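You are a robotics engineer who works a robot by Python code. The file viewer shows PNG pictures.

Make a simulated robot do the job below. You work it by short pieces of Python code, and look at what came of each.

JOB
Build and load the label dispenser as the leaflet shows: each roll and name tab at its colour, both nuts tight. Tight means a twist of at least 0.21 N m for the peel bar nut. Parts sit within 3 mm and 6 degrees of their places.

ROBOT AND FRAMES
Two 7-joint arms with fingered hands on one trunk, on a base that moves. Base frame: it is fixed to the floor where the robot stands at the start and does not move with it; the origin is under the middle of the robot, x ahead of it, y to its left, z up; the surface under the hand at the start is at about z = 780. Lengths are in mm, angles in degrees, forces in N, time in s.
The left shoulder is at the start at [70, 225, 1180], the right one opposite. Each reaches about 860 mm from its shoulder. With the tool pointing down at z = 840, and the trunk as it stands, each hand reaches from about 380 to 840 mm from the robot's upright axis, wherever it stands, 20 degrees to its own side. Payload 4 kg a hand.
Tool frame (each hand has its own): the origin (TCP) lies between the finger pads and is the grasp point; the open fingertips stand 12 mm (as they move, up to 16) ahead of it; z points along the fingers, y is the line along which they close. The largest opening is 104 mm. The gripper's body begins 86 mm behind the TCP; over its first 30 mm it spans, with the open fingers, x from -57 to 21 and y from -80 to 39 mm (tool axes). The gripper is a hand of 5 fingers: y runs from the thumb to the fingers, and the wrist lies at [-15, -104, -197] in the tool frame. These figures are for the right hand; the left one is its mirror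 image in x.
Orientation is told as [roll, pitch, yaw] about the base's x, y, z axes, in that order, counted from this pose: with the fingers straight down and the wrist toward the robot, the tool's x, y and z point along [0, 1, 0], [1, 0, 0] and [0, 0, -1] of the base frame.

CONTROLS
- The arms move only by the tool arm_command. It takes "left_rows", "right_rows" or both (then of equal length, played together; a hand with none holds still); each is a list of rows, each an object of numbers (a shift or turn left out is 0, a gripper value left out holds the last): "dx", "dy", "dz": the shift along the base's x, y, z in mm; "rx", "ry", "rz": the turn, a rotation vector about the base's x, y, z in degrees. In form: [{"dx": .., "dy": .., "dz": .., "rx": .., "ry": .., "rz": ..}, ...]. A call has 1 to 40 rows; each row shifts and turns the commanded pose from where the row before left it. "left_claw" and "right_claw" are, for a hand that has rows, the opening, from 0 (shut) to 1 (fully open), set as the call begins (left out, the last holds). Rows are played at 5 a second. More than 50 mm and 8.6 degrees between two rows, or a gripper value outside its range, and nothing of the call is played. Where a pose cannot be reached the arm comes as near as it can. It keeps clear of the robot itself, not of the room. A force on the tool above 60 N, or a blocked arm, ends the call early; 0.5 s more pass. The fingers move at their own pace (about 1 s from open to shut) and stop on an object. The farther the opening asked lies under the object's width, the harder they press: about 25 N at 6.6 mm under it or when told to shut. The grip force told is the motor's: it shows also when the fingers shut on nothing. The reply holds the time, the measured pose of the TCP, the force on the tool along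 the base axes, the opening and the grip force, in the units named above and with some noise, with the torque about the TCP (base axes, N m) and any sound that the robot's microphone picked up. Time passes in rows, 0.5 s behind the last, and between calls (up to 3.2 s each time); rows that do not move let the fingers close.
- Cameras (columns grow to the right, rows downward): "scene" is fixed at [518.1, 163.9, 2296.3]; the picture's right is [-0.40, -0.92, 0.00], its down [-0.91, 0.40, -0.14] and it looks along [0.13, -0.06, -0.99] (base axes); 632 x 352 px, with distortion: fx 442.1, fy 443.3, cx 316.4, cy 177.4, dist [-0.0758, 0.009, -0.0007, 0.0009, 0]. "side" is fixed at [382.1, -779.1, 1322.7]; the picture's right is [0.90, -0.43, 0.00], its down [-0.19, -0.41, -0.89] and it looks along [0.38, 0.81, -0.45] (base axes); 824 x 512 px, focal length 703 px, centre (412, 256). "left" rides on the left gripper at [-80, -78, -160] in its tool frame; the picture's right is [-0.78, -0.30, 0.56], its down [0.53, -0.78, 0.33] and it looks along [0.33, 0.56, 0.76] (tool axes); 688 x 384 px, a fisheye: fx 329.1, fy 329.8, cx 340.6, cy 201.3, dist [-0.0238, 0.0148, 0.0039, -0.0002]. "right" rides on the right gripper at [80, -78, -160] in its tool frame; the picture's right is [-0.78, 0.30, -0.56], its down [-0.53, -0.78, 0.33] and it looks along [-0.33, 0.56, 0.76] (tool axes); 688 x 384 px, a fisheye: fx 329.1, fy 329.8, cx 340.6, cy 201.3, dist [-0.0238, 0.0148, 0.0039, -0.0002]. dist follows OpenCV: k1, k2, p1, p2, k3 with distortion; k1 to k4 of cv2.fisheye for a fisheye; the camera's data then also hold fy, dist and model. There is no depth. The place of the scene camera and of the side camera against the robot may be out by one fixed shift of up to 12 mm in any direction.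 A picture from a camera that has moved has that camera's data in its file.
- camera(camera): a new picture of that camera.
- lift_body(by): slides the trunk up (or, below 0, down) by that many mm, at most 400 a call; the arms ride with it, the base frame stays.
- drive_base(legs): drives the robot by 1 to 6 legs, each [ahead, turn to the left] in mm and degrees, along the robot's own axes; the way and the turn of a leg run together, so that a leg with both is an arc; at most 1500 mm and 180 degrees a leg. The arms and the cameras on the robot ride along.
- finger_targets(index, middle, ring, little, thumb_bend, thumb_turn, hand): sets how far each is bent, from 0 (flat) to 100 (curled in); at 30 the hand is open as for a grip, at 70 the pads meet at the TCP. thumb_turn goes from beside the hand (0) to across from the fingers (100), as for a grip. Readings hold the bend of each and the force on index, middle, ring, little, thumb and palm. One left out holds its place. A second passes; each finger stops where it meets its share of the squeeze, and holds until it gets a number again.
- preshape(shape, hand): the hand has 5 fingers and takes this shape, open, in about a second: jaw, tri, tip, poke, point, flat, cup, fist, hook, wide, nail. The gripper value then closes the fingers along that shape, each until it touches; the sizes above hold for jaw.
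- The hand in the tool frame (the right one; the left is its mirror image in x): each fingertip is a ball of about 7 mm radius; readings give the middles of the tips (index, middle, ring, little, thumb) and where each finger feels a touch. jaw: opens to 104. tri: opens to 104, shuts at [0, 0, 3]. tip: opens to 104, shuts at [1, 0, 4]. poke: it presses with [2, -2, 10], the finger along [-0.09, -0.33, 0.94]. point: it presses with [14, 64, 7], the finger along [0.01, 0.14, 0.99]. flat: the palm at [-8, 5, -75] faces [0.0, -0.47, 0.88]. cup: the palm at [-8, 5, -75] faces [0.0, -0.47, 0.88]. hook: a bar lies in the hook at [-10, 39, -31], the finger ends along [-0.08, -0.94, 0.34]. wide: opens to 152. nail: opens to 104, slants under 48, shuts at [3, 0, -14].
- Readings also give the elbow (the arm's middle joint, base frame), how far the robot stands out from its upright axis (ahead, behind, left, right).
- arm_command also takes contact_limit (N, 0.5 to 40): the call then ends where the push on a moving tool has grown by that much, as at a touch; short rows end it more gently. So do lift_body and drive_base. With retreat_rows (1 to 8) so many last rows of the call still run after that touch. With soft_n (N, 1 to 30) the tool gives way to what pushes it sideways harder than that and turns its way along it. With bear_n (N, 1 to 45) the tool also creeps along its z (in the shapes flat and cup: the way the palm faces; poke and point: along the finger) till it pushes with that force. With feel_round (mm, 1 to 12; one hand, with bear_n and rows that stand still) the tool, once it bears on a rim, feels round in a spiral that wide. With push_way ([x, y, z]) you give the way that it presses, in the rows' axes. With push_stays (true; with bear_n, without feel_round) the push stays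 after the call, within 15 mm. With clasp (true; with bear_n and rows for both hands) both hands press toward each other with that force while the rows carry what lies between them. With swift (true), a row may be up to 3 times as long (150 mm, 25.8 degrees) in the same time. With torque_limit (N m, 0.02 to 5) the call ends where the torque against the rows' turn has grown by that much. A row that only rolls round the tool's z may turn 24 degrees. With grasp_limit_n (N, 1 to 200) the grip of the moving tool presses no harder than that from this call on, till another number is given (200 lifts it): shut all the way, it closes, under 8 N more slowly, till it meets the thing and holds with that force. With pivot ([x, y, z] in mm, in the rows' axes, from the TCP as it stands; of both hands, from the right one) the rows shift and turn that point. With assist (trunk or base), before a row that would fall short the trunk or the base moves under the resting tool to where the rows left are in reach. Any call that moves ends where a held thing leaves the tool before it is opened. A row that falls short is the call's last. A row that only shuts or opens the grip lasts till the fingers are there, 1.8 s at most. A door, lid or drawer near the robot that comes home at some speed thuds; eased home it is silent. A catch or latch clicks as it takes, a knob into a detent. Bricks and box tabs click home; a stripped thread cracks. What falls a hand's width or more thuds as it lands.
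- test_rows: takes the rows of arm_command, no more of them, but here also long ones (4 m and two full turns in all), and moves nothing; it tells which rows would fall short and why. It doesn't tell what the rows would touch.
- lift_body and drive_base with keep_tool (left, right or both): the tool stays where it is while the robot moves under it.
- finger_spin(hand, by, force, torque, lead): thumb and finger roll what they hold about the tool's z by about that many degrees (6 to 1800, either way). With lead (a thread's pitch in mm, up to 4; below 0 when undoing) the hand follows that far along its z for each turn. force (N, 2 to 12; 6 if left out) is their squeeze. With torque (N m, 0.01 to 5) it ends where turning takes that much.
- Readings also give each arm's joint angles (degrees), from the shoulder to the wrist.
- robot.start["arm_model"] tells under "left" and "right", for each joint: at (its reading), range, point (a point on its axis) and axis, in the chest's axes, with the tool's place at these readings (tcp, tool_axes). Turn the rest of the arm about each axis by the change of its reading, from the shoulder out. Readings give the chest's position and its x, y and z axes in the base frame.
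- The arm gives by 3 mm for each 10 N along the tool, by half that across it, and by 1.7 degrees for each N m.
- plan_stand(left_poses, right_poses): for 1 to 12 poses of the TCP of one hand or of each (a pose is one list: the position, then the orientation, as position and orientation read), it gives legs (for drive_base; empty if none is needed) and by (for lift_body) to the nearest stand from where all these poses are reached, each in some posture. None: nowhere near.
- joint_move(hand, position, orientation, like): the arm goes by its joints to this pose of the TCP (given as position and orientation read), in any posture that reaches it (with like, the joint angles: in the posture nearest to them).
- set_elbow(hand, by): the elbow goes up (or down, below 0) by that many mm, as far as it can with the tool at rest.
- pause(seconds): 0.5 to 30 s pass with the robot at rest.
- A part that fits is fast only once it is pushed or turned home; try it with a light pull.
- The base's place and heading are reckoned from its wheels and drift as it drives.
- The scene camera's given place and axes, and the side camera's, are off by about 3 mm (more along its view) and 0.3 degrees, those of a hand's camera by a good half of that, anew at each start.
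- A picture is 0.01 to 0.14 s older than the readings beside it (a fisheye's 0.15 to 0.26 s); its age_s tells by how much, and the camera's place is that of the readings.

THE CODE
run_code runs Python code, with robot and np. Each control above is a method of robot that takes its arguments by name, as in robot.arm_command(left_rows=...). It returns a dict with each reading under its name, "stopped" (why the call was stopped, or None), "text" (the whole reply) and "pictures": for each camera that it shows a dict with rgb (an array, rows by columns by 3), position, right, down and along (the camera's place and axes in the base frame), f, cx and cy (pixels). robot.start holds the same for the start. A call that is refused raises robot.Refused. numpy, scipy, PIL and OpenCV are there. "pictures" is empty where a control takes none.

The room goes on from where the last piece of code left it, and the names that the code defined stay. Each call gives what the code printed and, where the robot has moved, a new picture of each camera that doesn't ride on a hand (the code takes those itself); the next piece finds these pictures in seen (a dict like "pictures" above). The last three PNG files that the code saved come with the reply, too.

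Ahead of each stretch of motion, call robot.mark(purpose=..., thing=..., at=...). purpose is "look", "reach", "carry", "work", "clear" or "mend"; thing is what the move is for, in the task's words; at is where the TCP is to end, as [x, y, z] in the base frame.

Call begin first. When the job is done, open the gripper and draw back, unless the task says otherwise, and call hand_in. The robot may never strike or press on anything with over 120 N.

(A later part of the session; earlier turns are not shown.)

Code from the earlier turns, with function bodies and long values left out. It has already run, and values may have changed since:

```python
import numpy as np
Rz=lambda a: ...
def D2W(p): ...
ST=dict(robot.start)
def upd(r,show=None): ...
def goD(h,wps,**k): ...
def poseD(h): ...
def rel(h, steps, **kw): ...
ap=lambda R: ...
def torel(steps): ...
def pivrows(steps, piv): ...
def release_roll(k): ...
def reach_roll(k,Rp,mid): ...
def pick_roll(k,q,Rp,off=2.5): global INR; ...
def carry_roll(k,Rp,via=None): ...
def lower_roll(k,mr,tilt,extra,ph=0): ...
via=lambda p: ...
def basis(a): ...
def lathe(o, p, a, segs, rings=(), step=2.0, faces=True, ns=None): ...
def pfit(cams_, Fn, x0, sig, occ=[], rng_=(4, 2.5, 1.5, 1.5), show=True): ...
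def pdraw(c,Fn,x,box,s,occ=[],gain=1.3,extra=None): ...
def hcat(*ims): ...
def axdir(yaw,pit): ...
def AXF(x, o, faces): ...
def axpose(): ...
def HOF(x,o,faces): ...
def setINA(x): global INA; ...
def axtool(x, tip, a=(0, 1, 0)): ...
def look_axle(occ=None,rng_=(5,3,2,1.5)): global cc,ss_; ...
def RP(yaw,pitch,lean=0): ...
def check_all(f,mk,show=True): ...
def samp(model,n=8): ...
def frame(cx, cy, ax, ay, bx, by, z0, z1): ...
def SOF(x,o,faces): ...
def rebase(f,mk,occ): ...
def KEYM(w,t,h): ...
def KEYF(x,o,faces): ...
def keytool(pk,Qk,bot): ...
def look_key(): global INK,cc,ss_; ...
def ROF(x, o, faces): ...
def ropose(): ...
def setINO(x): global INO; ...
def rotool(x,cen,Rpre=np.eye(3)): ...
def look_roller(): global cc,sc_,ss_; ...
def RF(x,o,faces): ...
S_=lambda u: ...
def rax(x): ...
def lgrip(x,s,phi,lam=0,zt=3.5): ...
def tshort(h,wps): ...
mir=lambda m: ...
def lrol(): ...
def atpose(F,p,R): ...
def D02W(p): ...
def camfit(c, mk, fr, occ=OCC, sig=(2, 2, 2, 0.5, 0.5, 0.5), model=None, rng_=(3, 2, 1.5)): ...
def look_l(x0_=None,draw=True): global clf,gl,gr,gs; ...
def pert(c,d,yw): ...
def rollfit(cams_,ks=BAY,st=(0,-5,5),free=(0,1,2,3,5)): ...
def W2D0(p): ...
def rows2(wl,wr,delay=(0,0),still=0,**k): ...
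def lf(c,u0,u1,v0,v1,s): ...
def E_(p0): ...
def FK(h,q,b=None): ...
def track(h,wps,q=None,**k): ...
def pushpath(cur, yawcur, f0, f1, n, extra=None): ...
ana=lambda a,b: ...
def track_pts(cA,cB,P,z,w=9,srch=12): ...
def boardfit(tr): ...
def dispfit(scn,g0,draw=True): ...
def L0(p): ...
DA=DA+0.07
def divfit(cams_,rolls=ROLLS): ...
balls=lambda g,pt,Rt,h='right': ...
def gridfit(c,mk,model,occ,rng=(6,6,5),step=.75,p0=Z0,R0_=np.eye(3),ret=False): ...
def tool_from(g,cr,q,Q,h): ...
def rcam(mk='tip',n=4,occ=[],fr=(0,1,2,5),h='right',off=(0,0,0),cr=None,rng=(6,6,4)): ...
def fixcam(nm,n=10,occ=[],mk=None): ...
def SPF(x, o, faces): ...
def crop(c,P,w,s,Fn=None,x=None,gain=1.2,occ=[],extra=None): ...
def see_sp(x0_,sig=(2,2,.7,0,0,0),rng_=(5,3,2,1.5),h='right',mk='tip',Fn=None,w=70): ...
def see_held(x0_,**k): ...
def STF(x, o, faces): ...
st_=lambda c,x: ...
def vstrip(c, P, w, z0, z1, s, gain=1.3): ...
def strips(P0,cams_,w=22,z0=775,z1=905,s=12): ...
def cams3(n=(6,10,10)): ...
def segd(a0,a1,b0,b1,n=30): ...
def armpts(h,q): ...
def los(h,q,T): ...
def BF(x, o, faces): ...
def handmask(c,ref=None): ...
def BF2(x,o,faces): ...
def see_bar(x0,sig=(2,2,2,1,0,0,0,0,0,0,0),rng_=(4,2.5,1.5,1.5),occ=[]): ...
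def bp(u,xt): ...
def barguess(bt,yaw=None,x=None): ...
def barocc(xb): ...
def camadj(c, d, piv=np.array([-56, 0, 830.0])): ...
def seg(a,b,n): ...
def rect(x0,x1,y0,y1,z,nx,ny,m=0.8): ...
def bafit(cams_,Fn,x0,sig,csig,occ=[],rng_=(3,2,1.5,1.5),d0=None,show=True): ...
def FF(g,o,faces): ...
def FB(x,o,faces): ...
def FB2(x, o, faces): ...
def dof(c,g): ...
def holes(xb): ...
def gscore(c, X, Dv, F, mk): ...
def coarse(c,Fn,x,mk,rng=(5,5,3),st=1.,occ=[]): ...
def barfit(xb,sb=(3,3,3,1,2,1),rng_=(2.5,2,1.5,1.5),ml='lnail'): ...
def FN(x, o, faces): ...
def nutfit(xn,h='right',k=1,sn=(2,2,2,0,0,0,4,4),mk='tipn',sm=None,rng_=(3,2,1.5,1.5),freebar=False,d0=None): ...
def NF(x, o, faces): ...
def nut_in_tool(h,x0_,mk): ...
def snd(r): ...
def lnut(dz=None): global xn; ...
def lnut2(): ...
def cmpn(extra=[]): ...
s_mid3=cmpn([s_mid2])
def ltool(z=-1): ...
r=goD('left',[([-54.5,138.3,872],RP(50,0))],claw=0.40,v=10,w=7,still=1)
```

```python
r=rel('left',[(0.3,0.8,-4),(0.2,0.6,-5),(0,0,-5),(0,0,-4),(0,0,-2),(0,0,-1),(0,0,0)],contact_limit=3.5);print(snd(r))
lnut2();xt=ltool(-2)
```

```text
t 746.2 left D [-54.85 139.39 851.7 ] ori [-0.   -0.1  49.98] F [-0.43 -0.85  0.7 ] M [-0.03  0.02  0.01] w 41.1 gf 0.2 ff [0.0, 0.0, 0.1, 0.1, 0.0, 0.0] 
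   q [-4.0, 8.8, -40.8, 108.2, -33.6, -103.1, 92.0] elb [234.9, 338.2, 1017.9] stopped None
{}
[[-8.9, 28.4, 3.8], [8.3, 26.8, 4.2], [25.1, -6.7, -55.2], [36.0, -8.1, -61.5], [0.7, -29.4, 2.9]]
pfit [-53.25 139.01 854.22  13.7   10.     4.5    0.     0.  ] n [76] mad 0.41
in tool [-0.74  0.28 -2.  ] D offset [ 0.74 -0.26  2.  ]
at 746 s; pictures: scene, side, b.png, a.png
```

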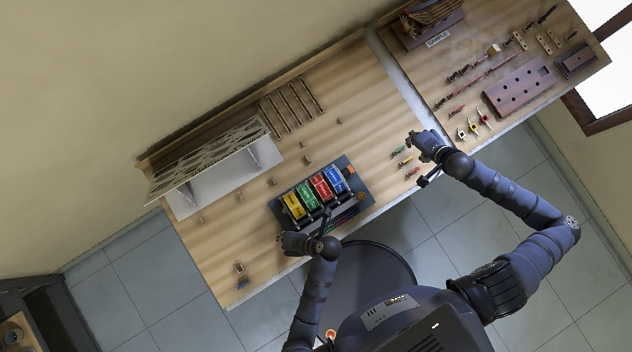

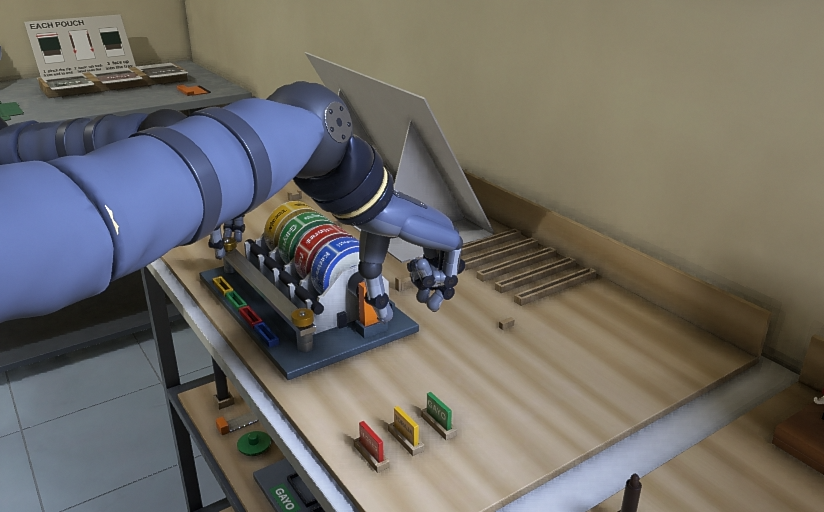

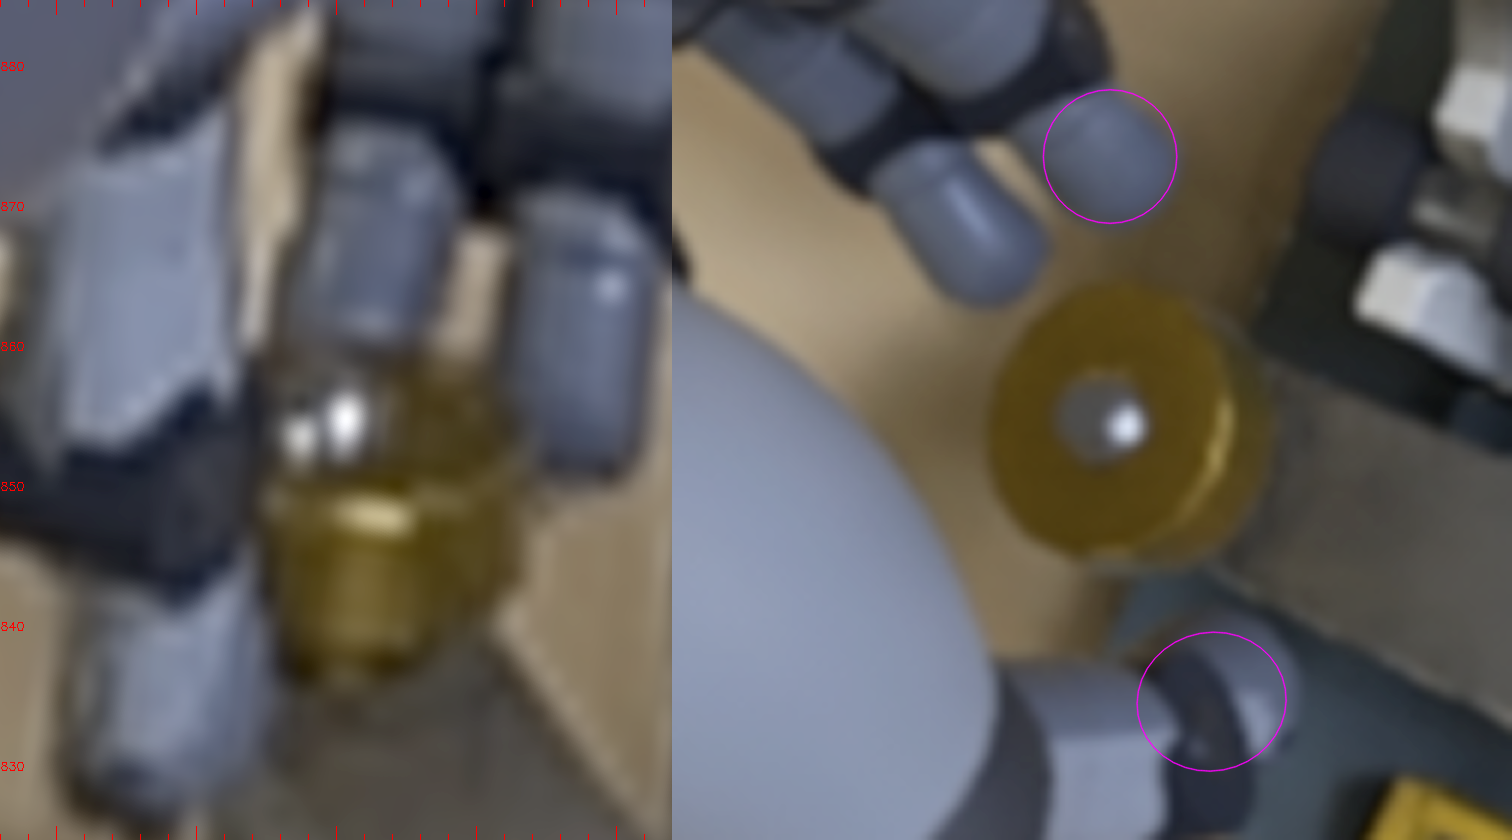

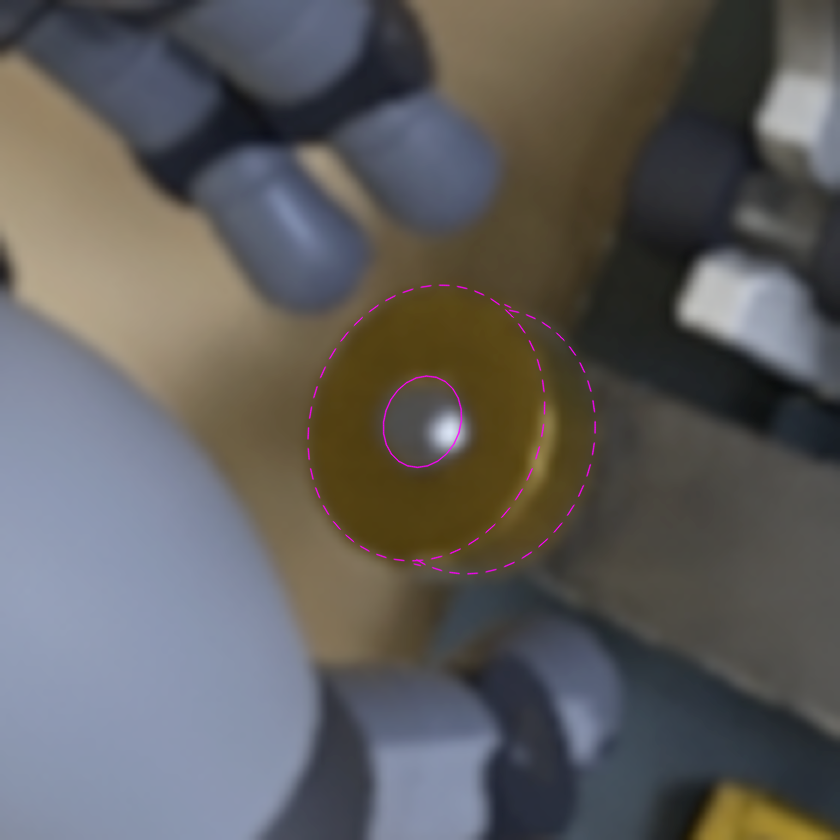

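```python
robot.mark(purpose='work',thing='left nut',at=D2W([-54.3,138.8,852.3]).tolist())
r=rel('left',[(0.6,-0.6,0.6)]+[(0,0,0)]*5,claw=0,grasp_limit_n=24);print(snd(r),r.get('left_mean force'),r.get('left_touch'),ST['left_fingertips'])
r=rel('left',[(0,0,0,0,0,-2)]*7+[(0,0,0)]*2,torque_limit=0.27,pivot=(Rz(DA)@[-0.3,-0.8,0]).tolist());print(snd(r),r.get('left_mean force'),r.get('left_touch'))
lnut2()
```

```text
t 747.9 left D [-57.33 139.05 854.3 ] ori [ 0.1   0.   49.98] F [-3.93  0.78  0.4 ] M [ 0.04 -0.06  0.08] w 15.8 gf 23.7 ff [13.9, 6.2, 0.1, 0.1, 16.7, 0.1] 
   q [-4.1, 8.8, -40.8, 108.4, -33.6, -103.4, 91.9] elb [231.4, 341.7, 1017.4] stopped None
{} [-1.61, 0.55, 0.89] [[-8.6, 13.8, 5.4], [7.3, 7.9, 5.0], None, None, [2.0, -9.7, 0.1]] [[-8.7, 14.0, 4.1], [9.7, 5.2, 0.1], [24.9, -7.6, -59.4], [35.7, -8.0, -65.6], [3.0, -12.3, 1.4]]
t 749.9 left D [-50.02 150.31 853.9 ] ori [ 0.5  -0.5  36.98] F [ 4.82 23.95  4.6 ] M [-0.01 -0.02  0.14] w 0.1 gf 24.0 ff [12.7, 0.0, 0.0, 0.0, 34.9, 0.0] 
   q [-4.1, 15.8, -43.1, 112.2, -29.4, -97.2, 85.0] elb [234.3, 381.1, 1025.6] stopped None
{} [0.65, 24.24, 5.55] [[-12.2, 1.1, 2.3], None, None, None, [5.9, -0.2, 2.1]]
[[-12.1, 2.0, 3.3], [9.0, 4.4, 3.3], [25.2, -4.6, -66.0], [36.5, -5.1, -70.2], [5.3, 1.6, -2.6]]
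at 750 s; pictures: scene, side, b.png
```

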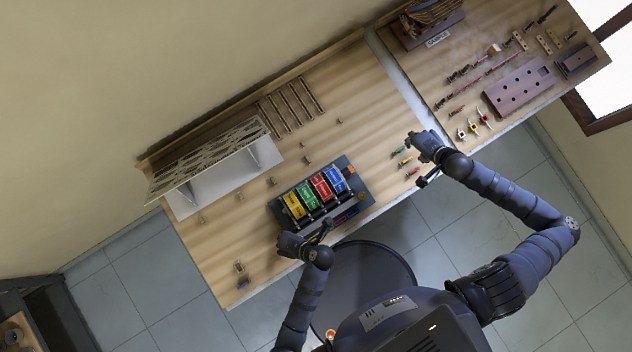

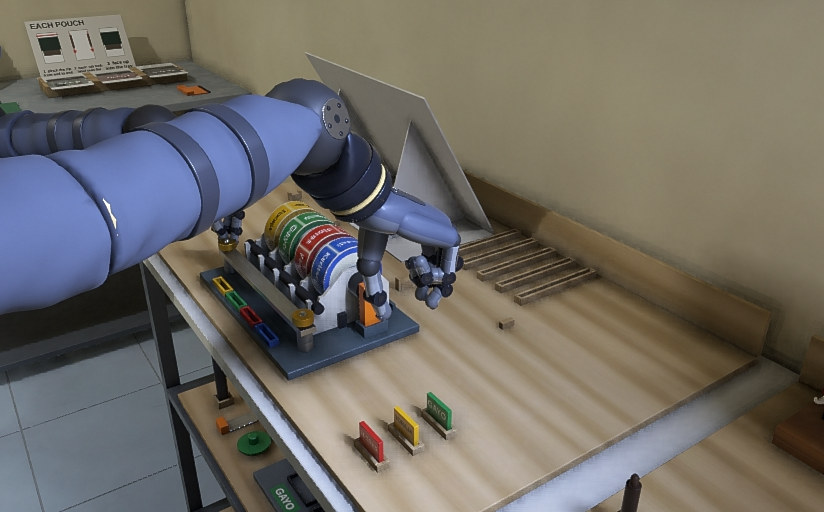

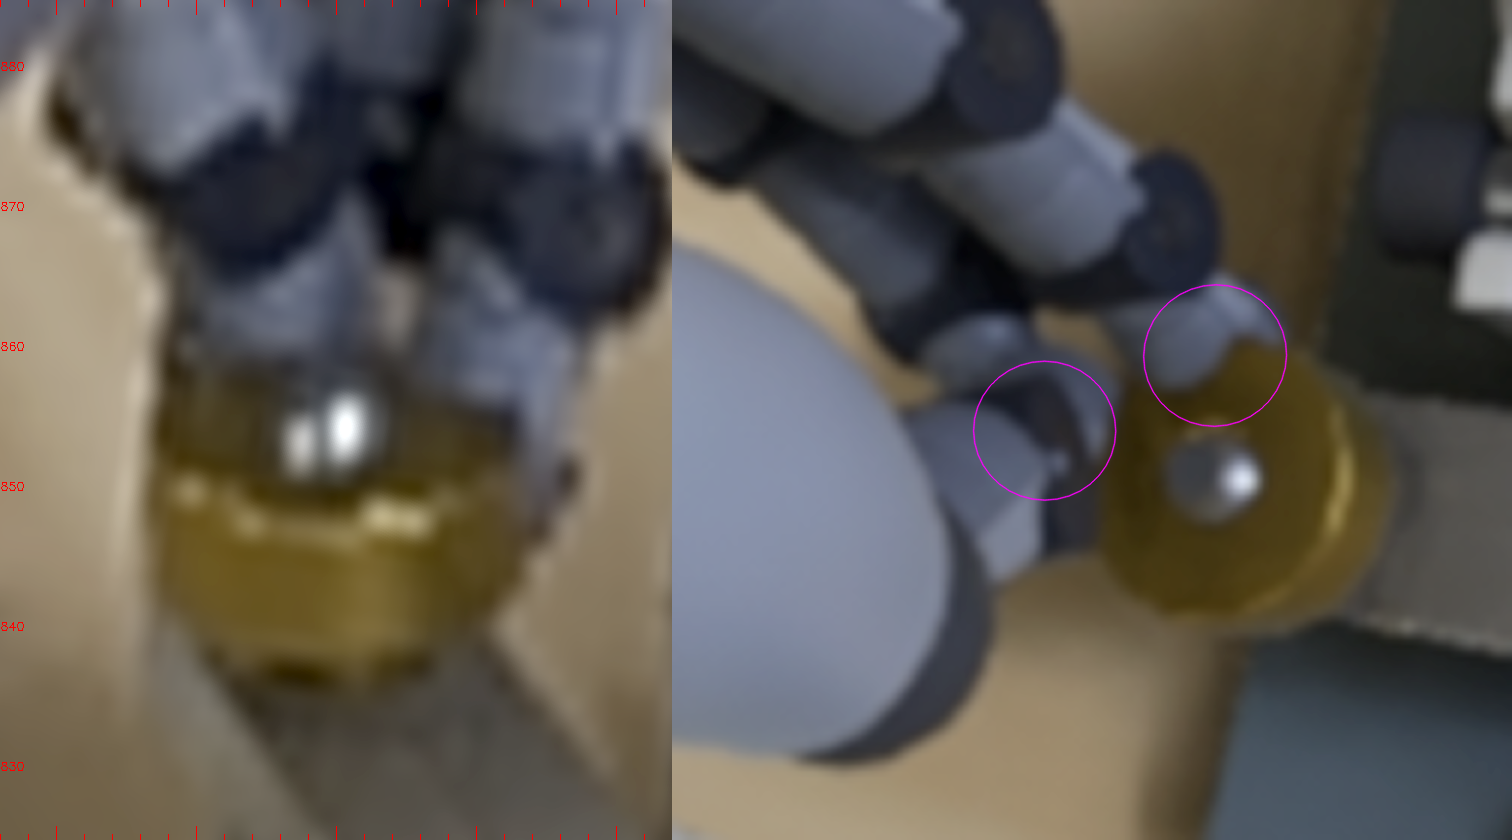

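```python
robot.mark(purpose='mend',thing='left nut',at=D2W([-53,137,853]).tolist())
r=rel('left',[(2,6,1),(1,4,5),(0,0,8),(0,0,5)]);print(snd(r))
p,R=poseD('left')
r=goD('left',[(np.r_[p[:2],873],None),([-53.5,137,873],RP(50,0))],claw=0.40,v=10,w=7,still=1);print(snd(r))
lnut2();xt=ltool(18);s_mid4=cmpn([s_mid3])
```

```text
t 751.4 left D [-50.99 146.41 871.9 ] ori [-0.1   0.1  36.08] F [-0.15  0.33  0.3 ] M [-0.   -0.01  0.03] w 0.1 gf 24.0 ff [0.0, 0.0, 0.1, 0.0, 0.0, 0.0] 
   q [-4.0, 16.1, -42.5, 115.6, -28.3, -99.0, 82.7] elb [236.9, 378.4, 1025.6] stopped stopped in row 4 (left hand): the held thing left the tool; the commanded pose is now the measured one
{}
t 752.8 left D [-53.39 136.25 872.  ] ori [ 0.2   0.   50.08] F [-0.02 -0.81 -0.4 ] M [ 0.01 -0.02 -0.01] w 40.3 gf 0.1 ff [0.1, 0.0, 0.1, 0.0, 0.0, 0.1] 
   q [-3.3, 8.1, -40.6, 111.0, -34.1, -106.5, 89.5] elb [241.4, 337.3, 1018.2] stopped None
{}
[[-9.5, 28.1, 4.4], [9.2, 28.6, 4.0], [24.5, -6.9, -55.1], [36.3, -8.0, -62.2], [0.4, -29.2, 3.2]]
pfit [-53.48 137.86 854.85  13.7   10.     4.5    0.     0.  ] n [87] mad 0.32
in tool [ 0.49  1.4  17.99] D offset [  0.45   1.43 -17.98]
at 753 s; pictures: scene, side, b.png, a.png
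```

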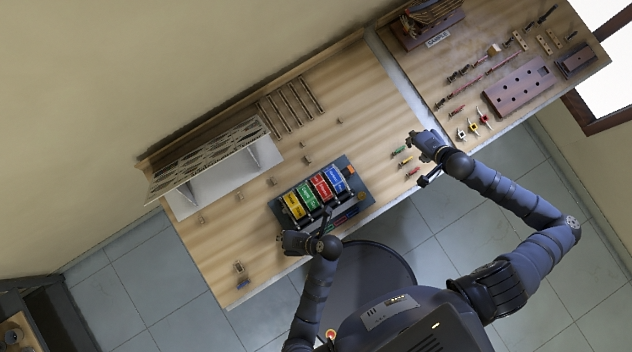

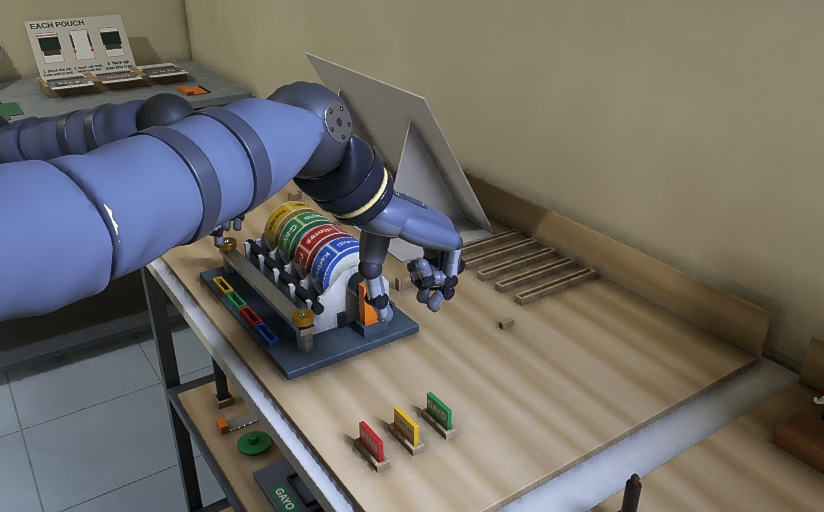

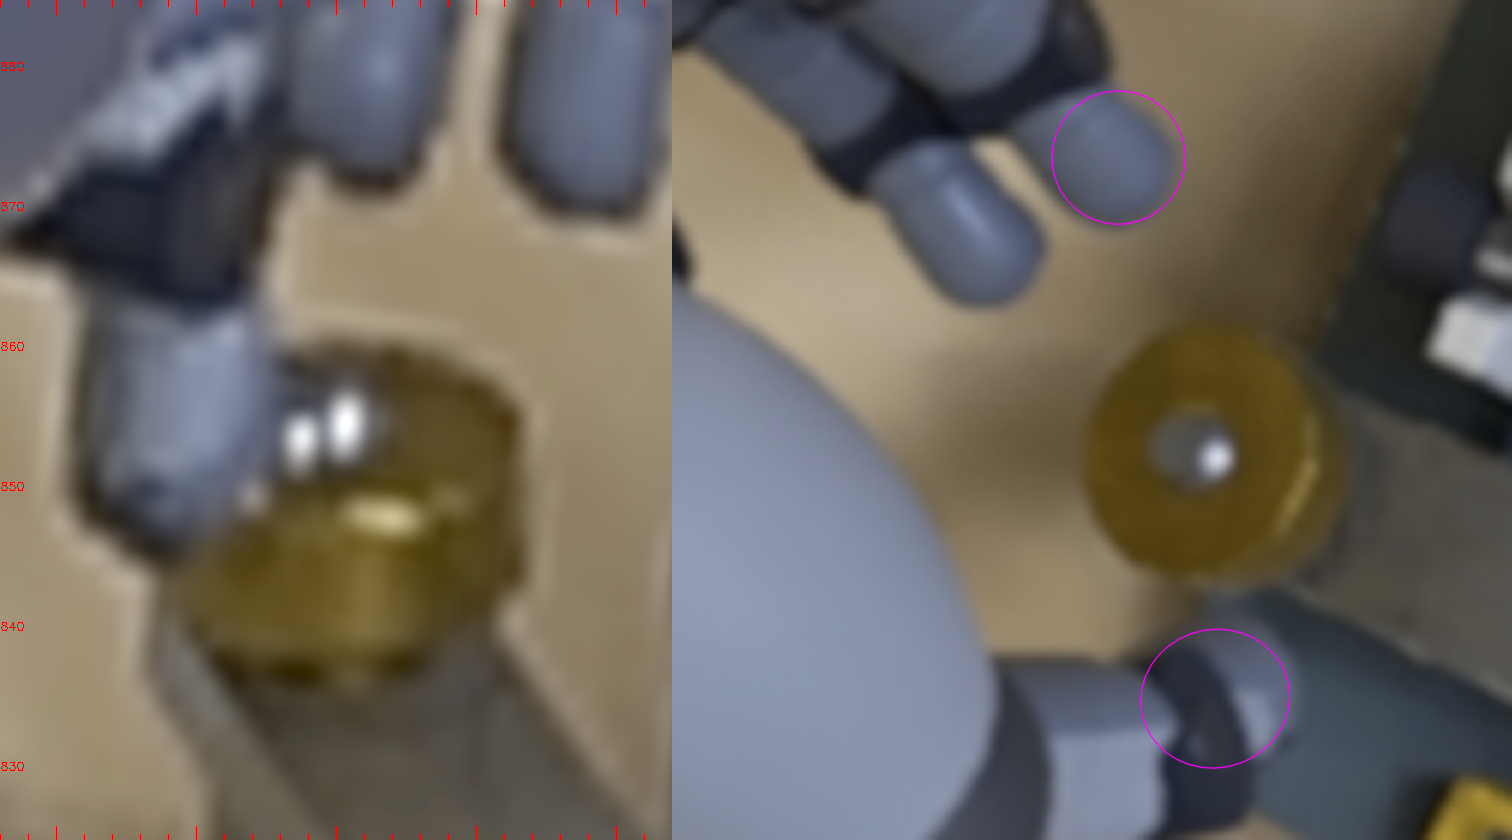

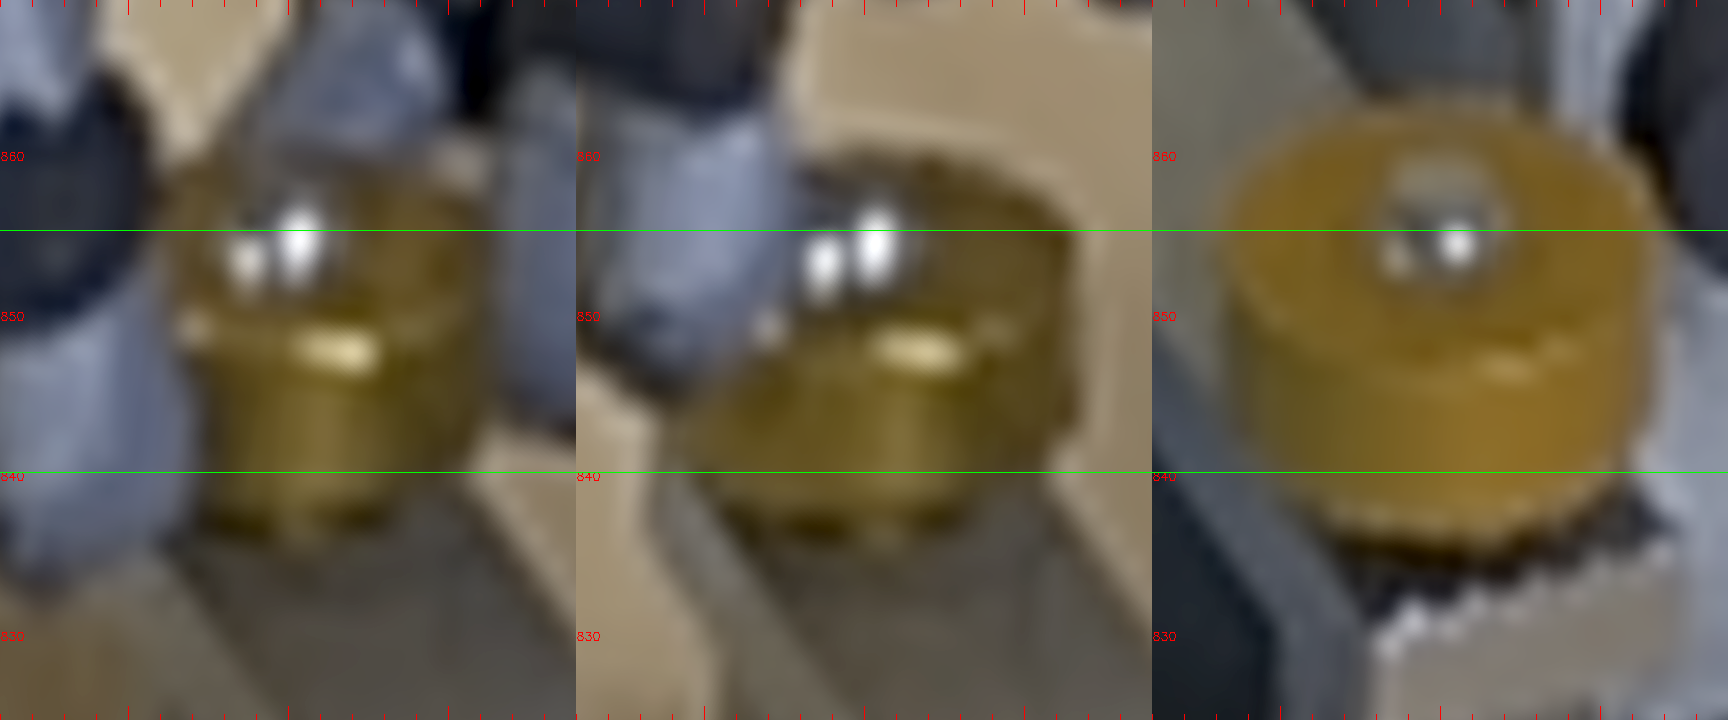

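```python
r=rel('left',[(1,-0.2,-4),(0.7,-0.2,-5),(0,0,-4),(0,0,-2.5),(0,0,-1.3),(0,0,0)],contact_limit=3.5);print(snd(r))
r=rel('left',[(0,0,0)]*6,claw=0,grasp_limit_n=9);print(snd(r),r.get('left_mean force'),r.get('left_touch'),ST['left_fingertips'])
def circ3(P):
    P=np.array(P,float)[:,:2];A=2*(P[1:]-P[0]);b=(P[1:]**2).sum(1)-(P[0]**2).sum();c=np.linalg.solve(A,b);return c.round(1),np.linalg.norm(P[0]-c).round(1)
print(circ3([ST['left_fingertips'][i] for i in(0,1,4)]))
lnut2();xt=ltool(-1.6)
```

```text
t 754.3 left D [-51.7  134.69 853.3 ] ori [ 0.2   0.   50.08] F [ 0.2  -0.03  0.4 ] M [ 0.01 -0.02  0.  ] w 40.3 gf 0.1 ff [0.0, 0.0, 0.0, 0.0, 0.0, 0.1] 
   q [-3.6, 7.9, -40.4, 107.7, -33.8, -103.4, 91.2] elb [237.0, 333.2, 1019.1] stopped None
{}
t 756.3 left D [-52.08 134.85 853.  ] ori [ 0.2   0.1  50.08] F [-0.47  0.27  0.  ] M [ 0.01 -0.02 -0.07] w 21.0 gf 8.8 ff [3.8, 4.0, 0.0, 0.1, 7.9, 0.0] 
   q [-3.6, 7.9, -40.4, 107.7, -33.8, -103.3, 91.2] elb [237.0, 333.2, 1019.1] stopped None
{} [-0.07, 0.02, 0.11] [[-6.5, 10.7, 4.3], [6.2, 12.5, 3.7], None, None, [-1.5, -13.9, 2.9]] [[-8.3, 15.2, 4.6], [8.7, 17.1, 4.5], [24.8, -6.3, -63.4], [36.2, -7.2, -69.3], [0.0, -19.4, 2.5]]
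(array([ 2.1, -0.6]), np.float64(18.9))
[[-8.3, 15.2, 4.6], [8.7, 17.1, 4.5], [24.8, -6.3, -63.4], [36.2, -7.2, -69.3], [0.0, -19.4, 2.5]]
pfit [-53.66 137.33 856.23  13.7   10.     4.5    0.     0.  ] n [68] mad 0.46
in tool [ 2.64  0.78 -1.59] D offset [-1.51  2.29  1.6 ]
at 756 s; pictures: scene, side, b.png, a.png
```

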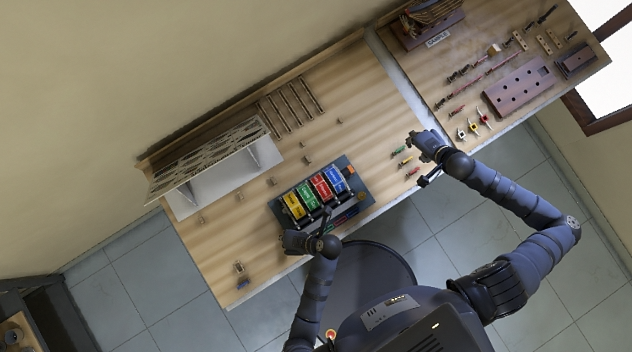

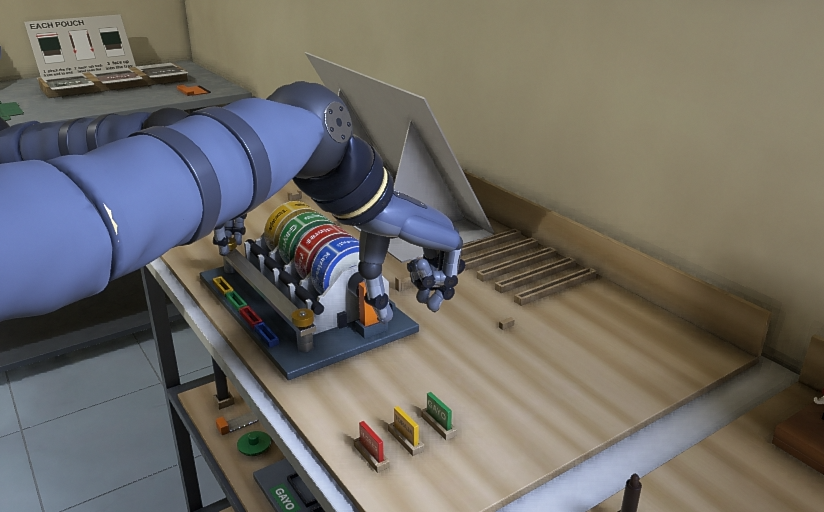

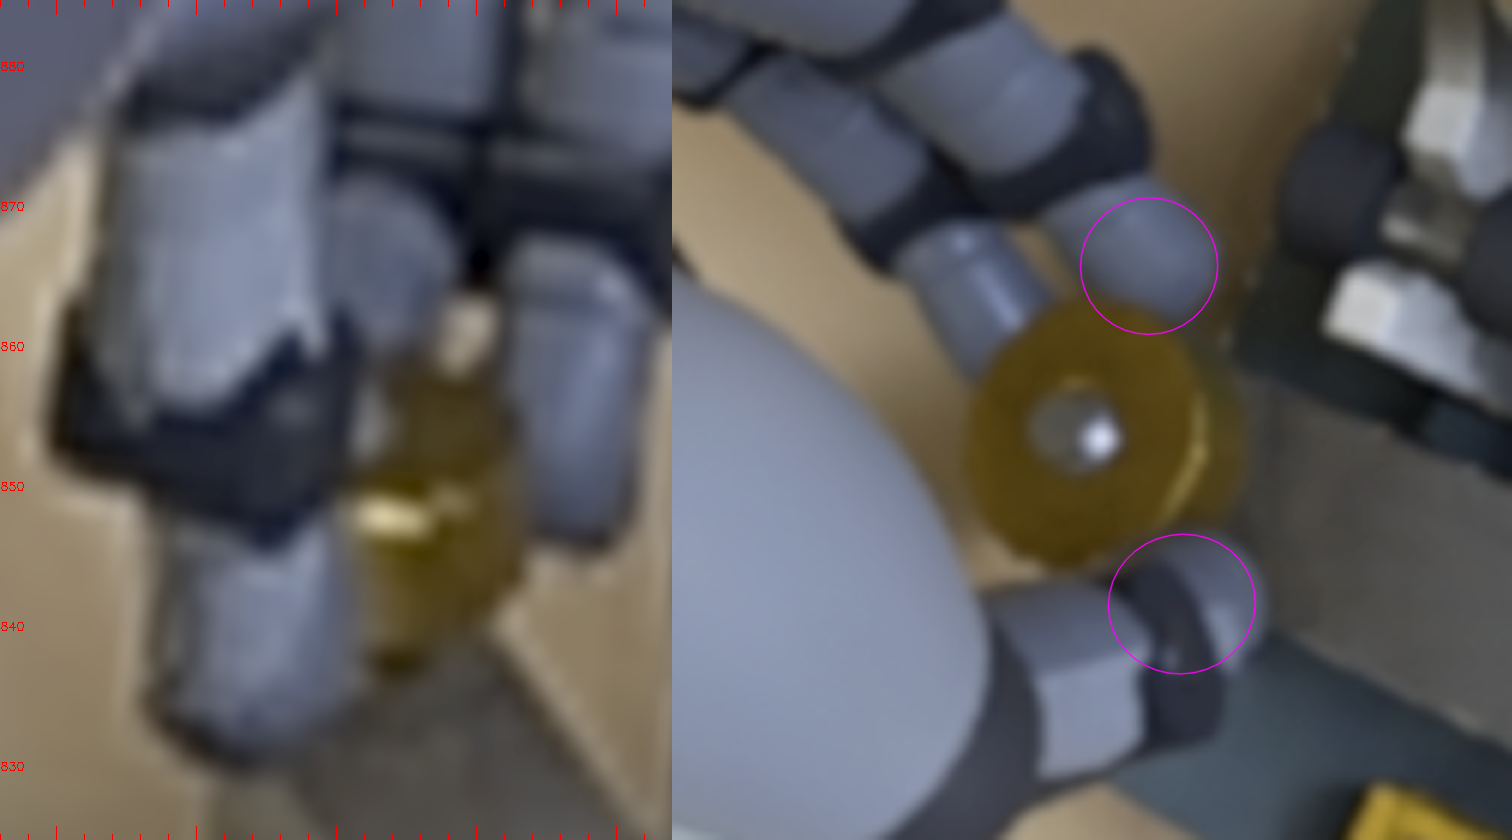

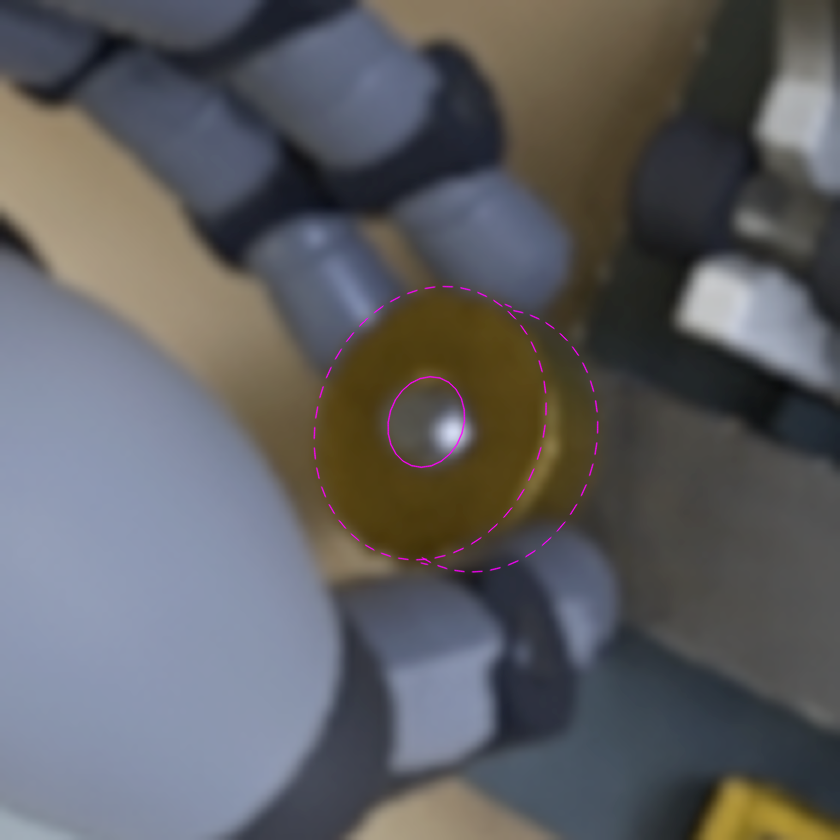

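```python
robot.mark(purpose='work',thing='left nut',at=D2W([-52.6,135.3,853.5]).tolist())
r=rel('left',[(-0.5,0.45,0.5)]+[(0,0,0)]*4,claw=0,grasp_limit_n=21);T=ST['left_fingertips'];print(snd(r),r.get('left_mean force'),T,circ3([T[i] for i in(0,1,4)]))
def okgrip():
    T=ST['left_fingertips'];f=ST['left_finger forces'];c,R_=circ3([T[i] for i in(0,1,4)])
    return min(f[0],f[1])>4 and R_>16.8 and abs(c[0]-T[4][0])<4.2 and T[4][1]<-15.5 and min(T[0][1],T[1][1])>9
if okgrip():
    p,R=poseD('left');pv=(Rz(DA)@R@[1.4,-0.6,0]).tolist()
    r=rel('left',[(0,0,0,0,0,-2)]*6+[(0,0,0)]*2,torque_limit=0.27,pivot=pv);T=ST['left_fingertips'];print(snd(r),r.get('left_mean force'),T,circ3([T[i] for i in(0,1,4)]))
lnut2()
```

```text
t 757.4 left D [-51.92 134.52 853.4 ] ori [ 0.2   0.1  49.98] F [ 0.09 -2.14 -0.2 ] M [ 0.03 -0.02 -0.08] w 17.3 gf 20.7 ff [10.5, 9.2, 0.1, 0.0, 19.1, 0.0] 
   q [-3.7, 8.0, -40.4, 107.9, -33.8, -103.3, 91.1] elb [234.2, 336.5, 1019.5] stopped None
{} [-0.01, -2.47, -0.18] [[-8.7, 13.6, 4.4], [9.9, 15.4, 4.0], [24.6, -4.9, -64.4], [36.6, -4.7, -70.8], [0.0, -19.4, 2.5]] (array([ 2.1, -1.2]), np.float64(18.3))
t 759.2 left D [-52.81 137.48 854.8 ] ori [ 0.2   0.1  38.18] F [-2.45 -0.85 -1.6 ] M [0.03 0.01 0.12] w 16.9 gf 21.0 ff [10.5, 14.1, 0.1, 0.0, 19.3, 0.0] 
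   q [-4.0, 13.6, -43.1, 111.4, -30.2, -98.1, 85.4] elb [235.0, 367.4, 1028.8] stopped None
{} [-1.11, -1.14, -1.47] [[-9.2, 15.6, 4.0], [10.4, 13.9, 4.5], [24.6, -4.9, -64.4], [36.6, -4.7, -70.8], [-3.0, -18.2, 2.6]] (array([-0.7, -0.3]), np.float64(18.0))
[[-9.2, 15.6, 4.0], [10.4, 13.9, 4.5], [24.6, -4.9, -64.4], [36.6, -4.7, -70.8], [-3.0, -18.2, 2.6]]
at 759 s; pictures: scene, side, b.png
```

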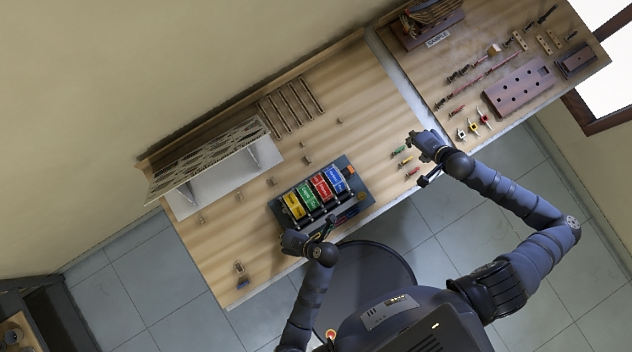

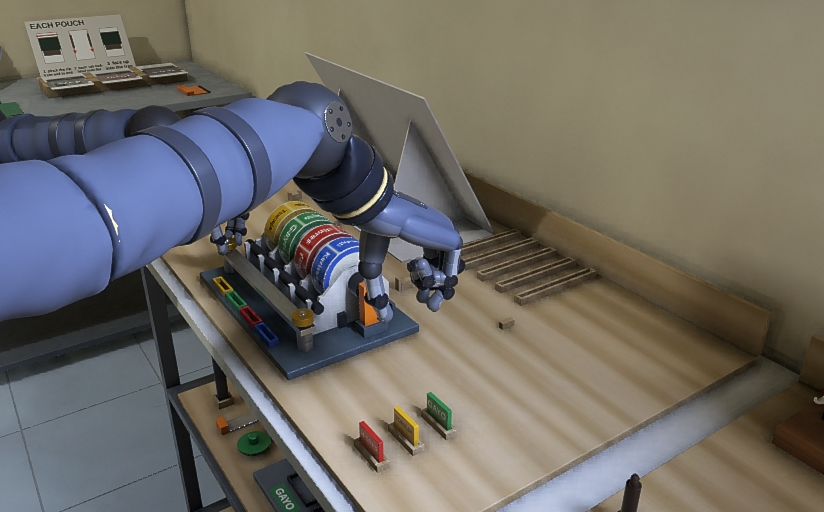

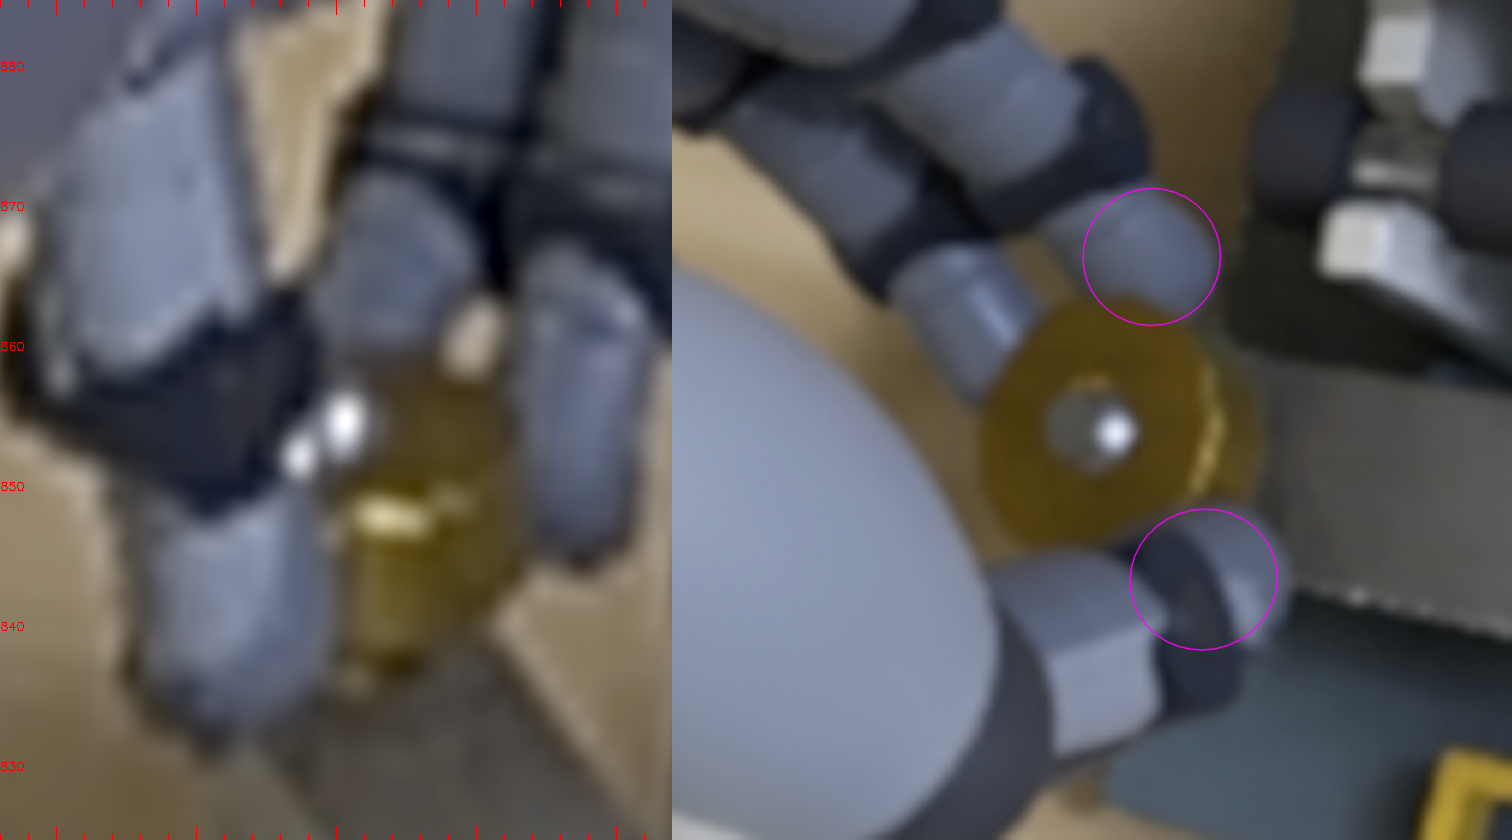

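```python
def tstep(n,da=-1.5,sh=0.15,tl=0.2):
    p,R=poseD('left');d=-sh*R[:,0];pv=(Rz(DA)@R@[0,-0.5,0]).tolist()
    r=rel('left',[(d[0],d[1],0,0,0,da)]*n+[(0,0,0)]*2,torque_limit=tl,pivot=pv);T=ST['left_fingertips'];print(snd(r),r.get('left_mean force'),[T[i] for i in(0,1,4)],circ3([T[i] for i in(0,1,4)]))
tstep(4)
if okgrip() and ST['left_moment'][2]<0.25: tstep(3,tl=0.12)
lnut2()
```

```text
t 760.9 left D [-53.24 137.95 854.8 ] ori [ 0.4  -0.1  32.38] F [-1.89  0.18  0.  ] M [0.01 0.03 0.21] w 16.8 gf 21.0 ff [10.8, 15.3, 0.0, 0.0, 20.5, 0.1] 
   q [-4.1, 16.1, -44.0, 112.8, -28.5, -95.2, 82.3] elb [236.1, 378.2, 1028.0] stopped None
{} [-3.08, 0.57, -0.15] [[-9.2, 15.6, 4.0], [10.4, 13.9, 4.5], [-0.7, -18.2, 2.7]] (array([-0.7, -0.2]), np.float64(18.0))
t 762.0 left D [-53.07 137.72 854.6 ] ori [ 0.1   0.   28.08] F [-4.86  2.02  0.  ] M [-0.04  0.04  0.23] w 16.8 gf 21.5 ff [10.1, 16.6, 0.1, 0.0, 22.0, 0.0] 
   q [-4.2, 18.0, -44.7, 113.8, -27.1, -92.6, 80.2] elb [231.9, 388.0, 1030.2] stopped None
{} [-4.81, 0.92, -0.13] [[-9.2, 15.6, 4.0], [10.4, 13.9, 4.5], [0.1, -18.7, 2.8]] (array([-0.7, -0.5]), np.float64(18.2))
[[-9.2, 15.6, 4.0], [10.4, 13.9, 4.5], [24.6, -4.9, -64.4], [36.6, -4.7, -70.8], [0.1, -18.7, 2.8]]
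at 762 s; pictures: scene, side, b.png
```

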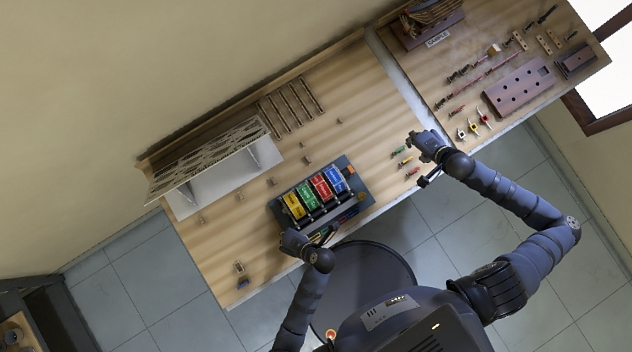

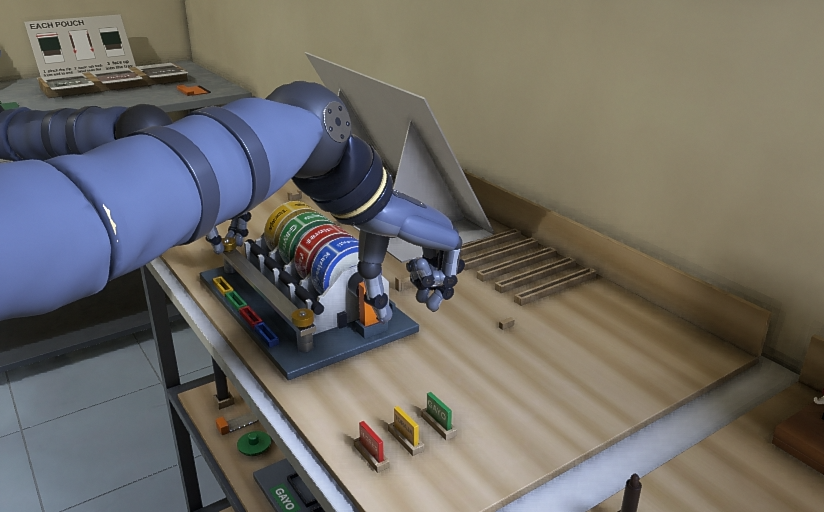

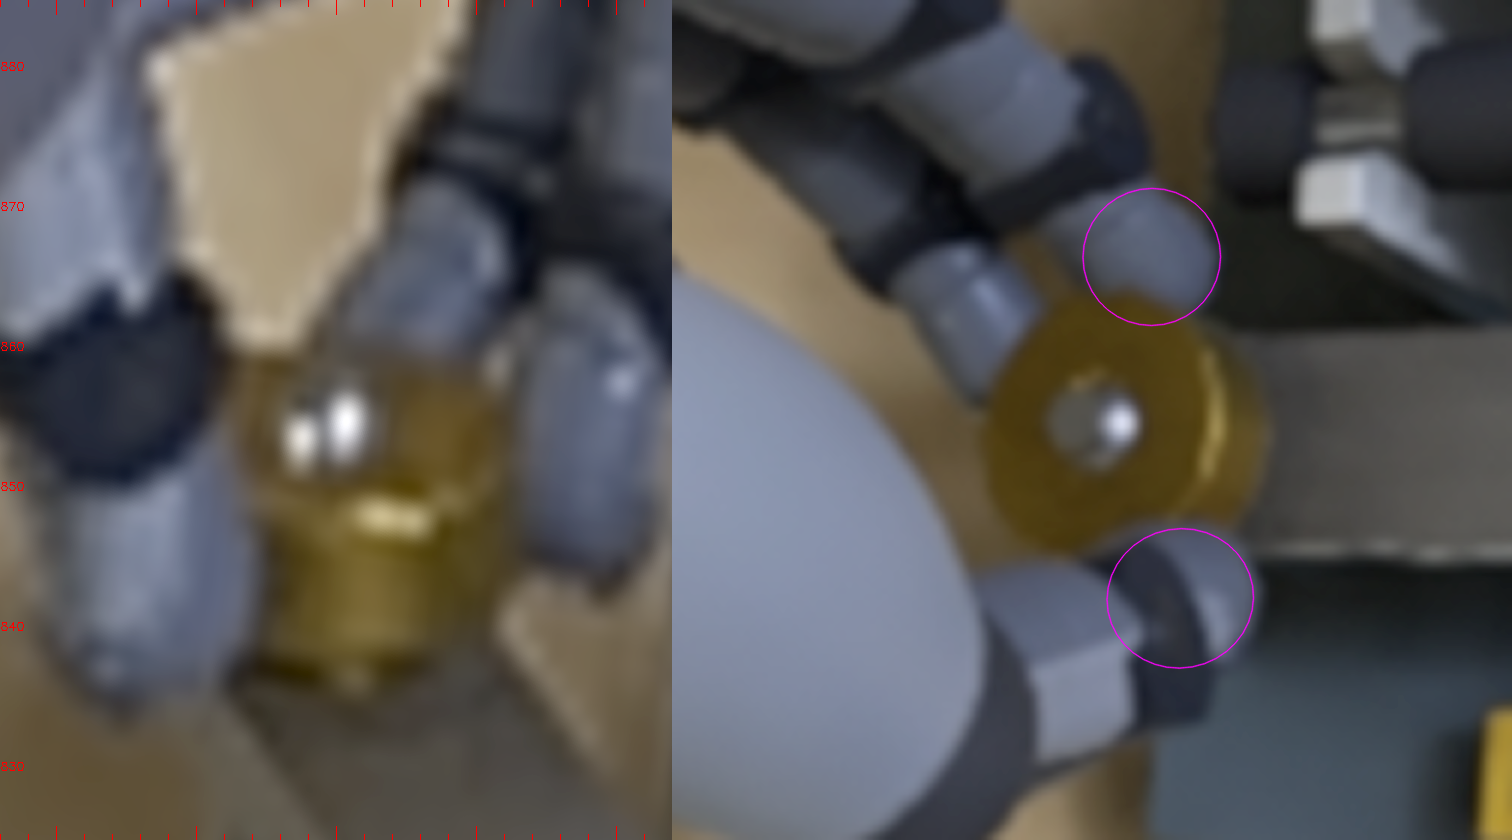

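```python
def tstep(n,da=-1.5,sh=0.15,sy=0,tl=0.2):
    p,R=poseD('left');d=-sh*R[:,0]+sy*R[:,1];pv=(Rz(DA)@R@[0,-0.5,0]).tolist()
    r=rel('left',[(d[0],d[1],0,0,0,da)]*n+[(0,0,0)]*2,torque_limit=tl,pivot=pv);T=ST['left_fingertips'];print(snd(r),r.get('left_mean force'),[T[i] for i in(0,1,4)],circ3([T[i] for i in(0,1,4)]))
tstep(4,sh=0.12,sy=-0.2,tl=0.12)
if okgrip() and ST['left_moment'][2]<0.28 and abs(ST['left_fingertips'][4][0])<2: tstep(4,sh=0.12,sy=-0.1,tl=0.12)
lnut2()
```

```text
t 763.3 left D [-52.82 136.67 854.  ] ori [ 0.2  -0.3  21.98] F [-3.14  3.39  0.9 ] M [0.04 0.02 0.28] w 16.8 gf 21.4 ff [10.9, 17.2, 0.0, 0.1, 20.9, 0.1] 
   q [-4.3, 20.8, -45.6, 115.2, -25.4, -89.2, 77.0] elb [231.8, 404.6, 1032.2] stopped None
{} [-2.8, 2.63, -1.25] [[-9.2, 15.6, 4.0], [10.4, 13.9, 4.5], [0.1, -18.7, 2.8]] (array([-0.7, -0.5]), np.float64(18.2))
[[-9.2, 15.6, 4.0], [10.4, 13.9, 4.5], [24.6, -4.9, -64.4], [36.6, -4.7, -70.8], [0.1, -18.7, 2.8]]
at 763 s; pictures: scene, side, b.png
```

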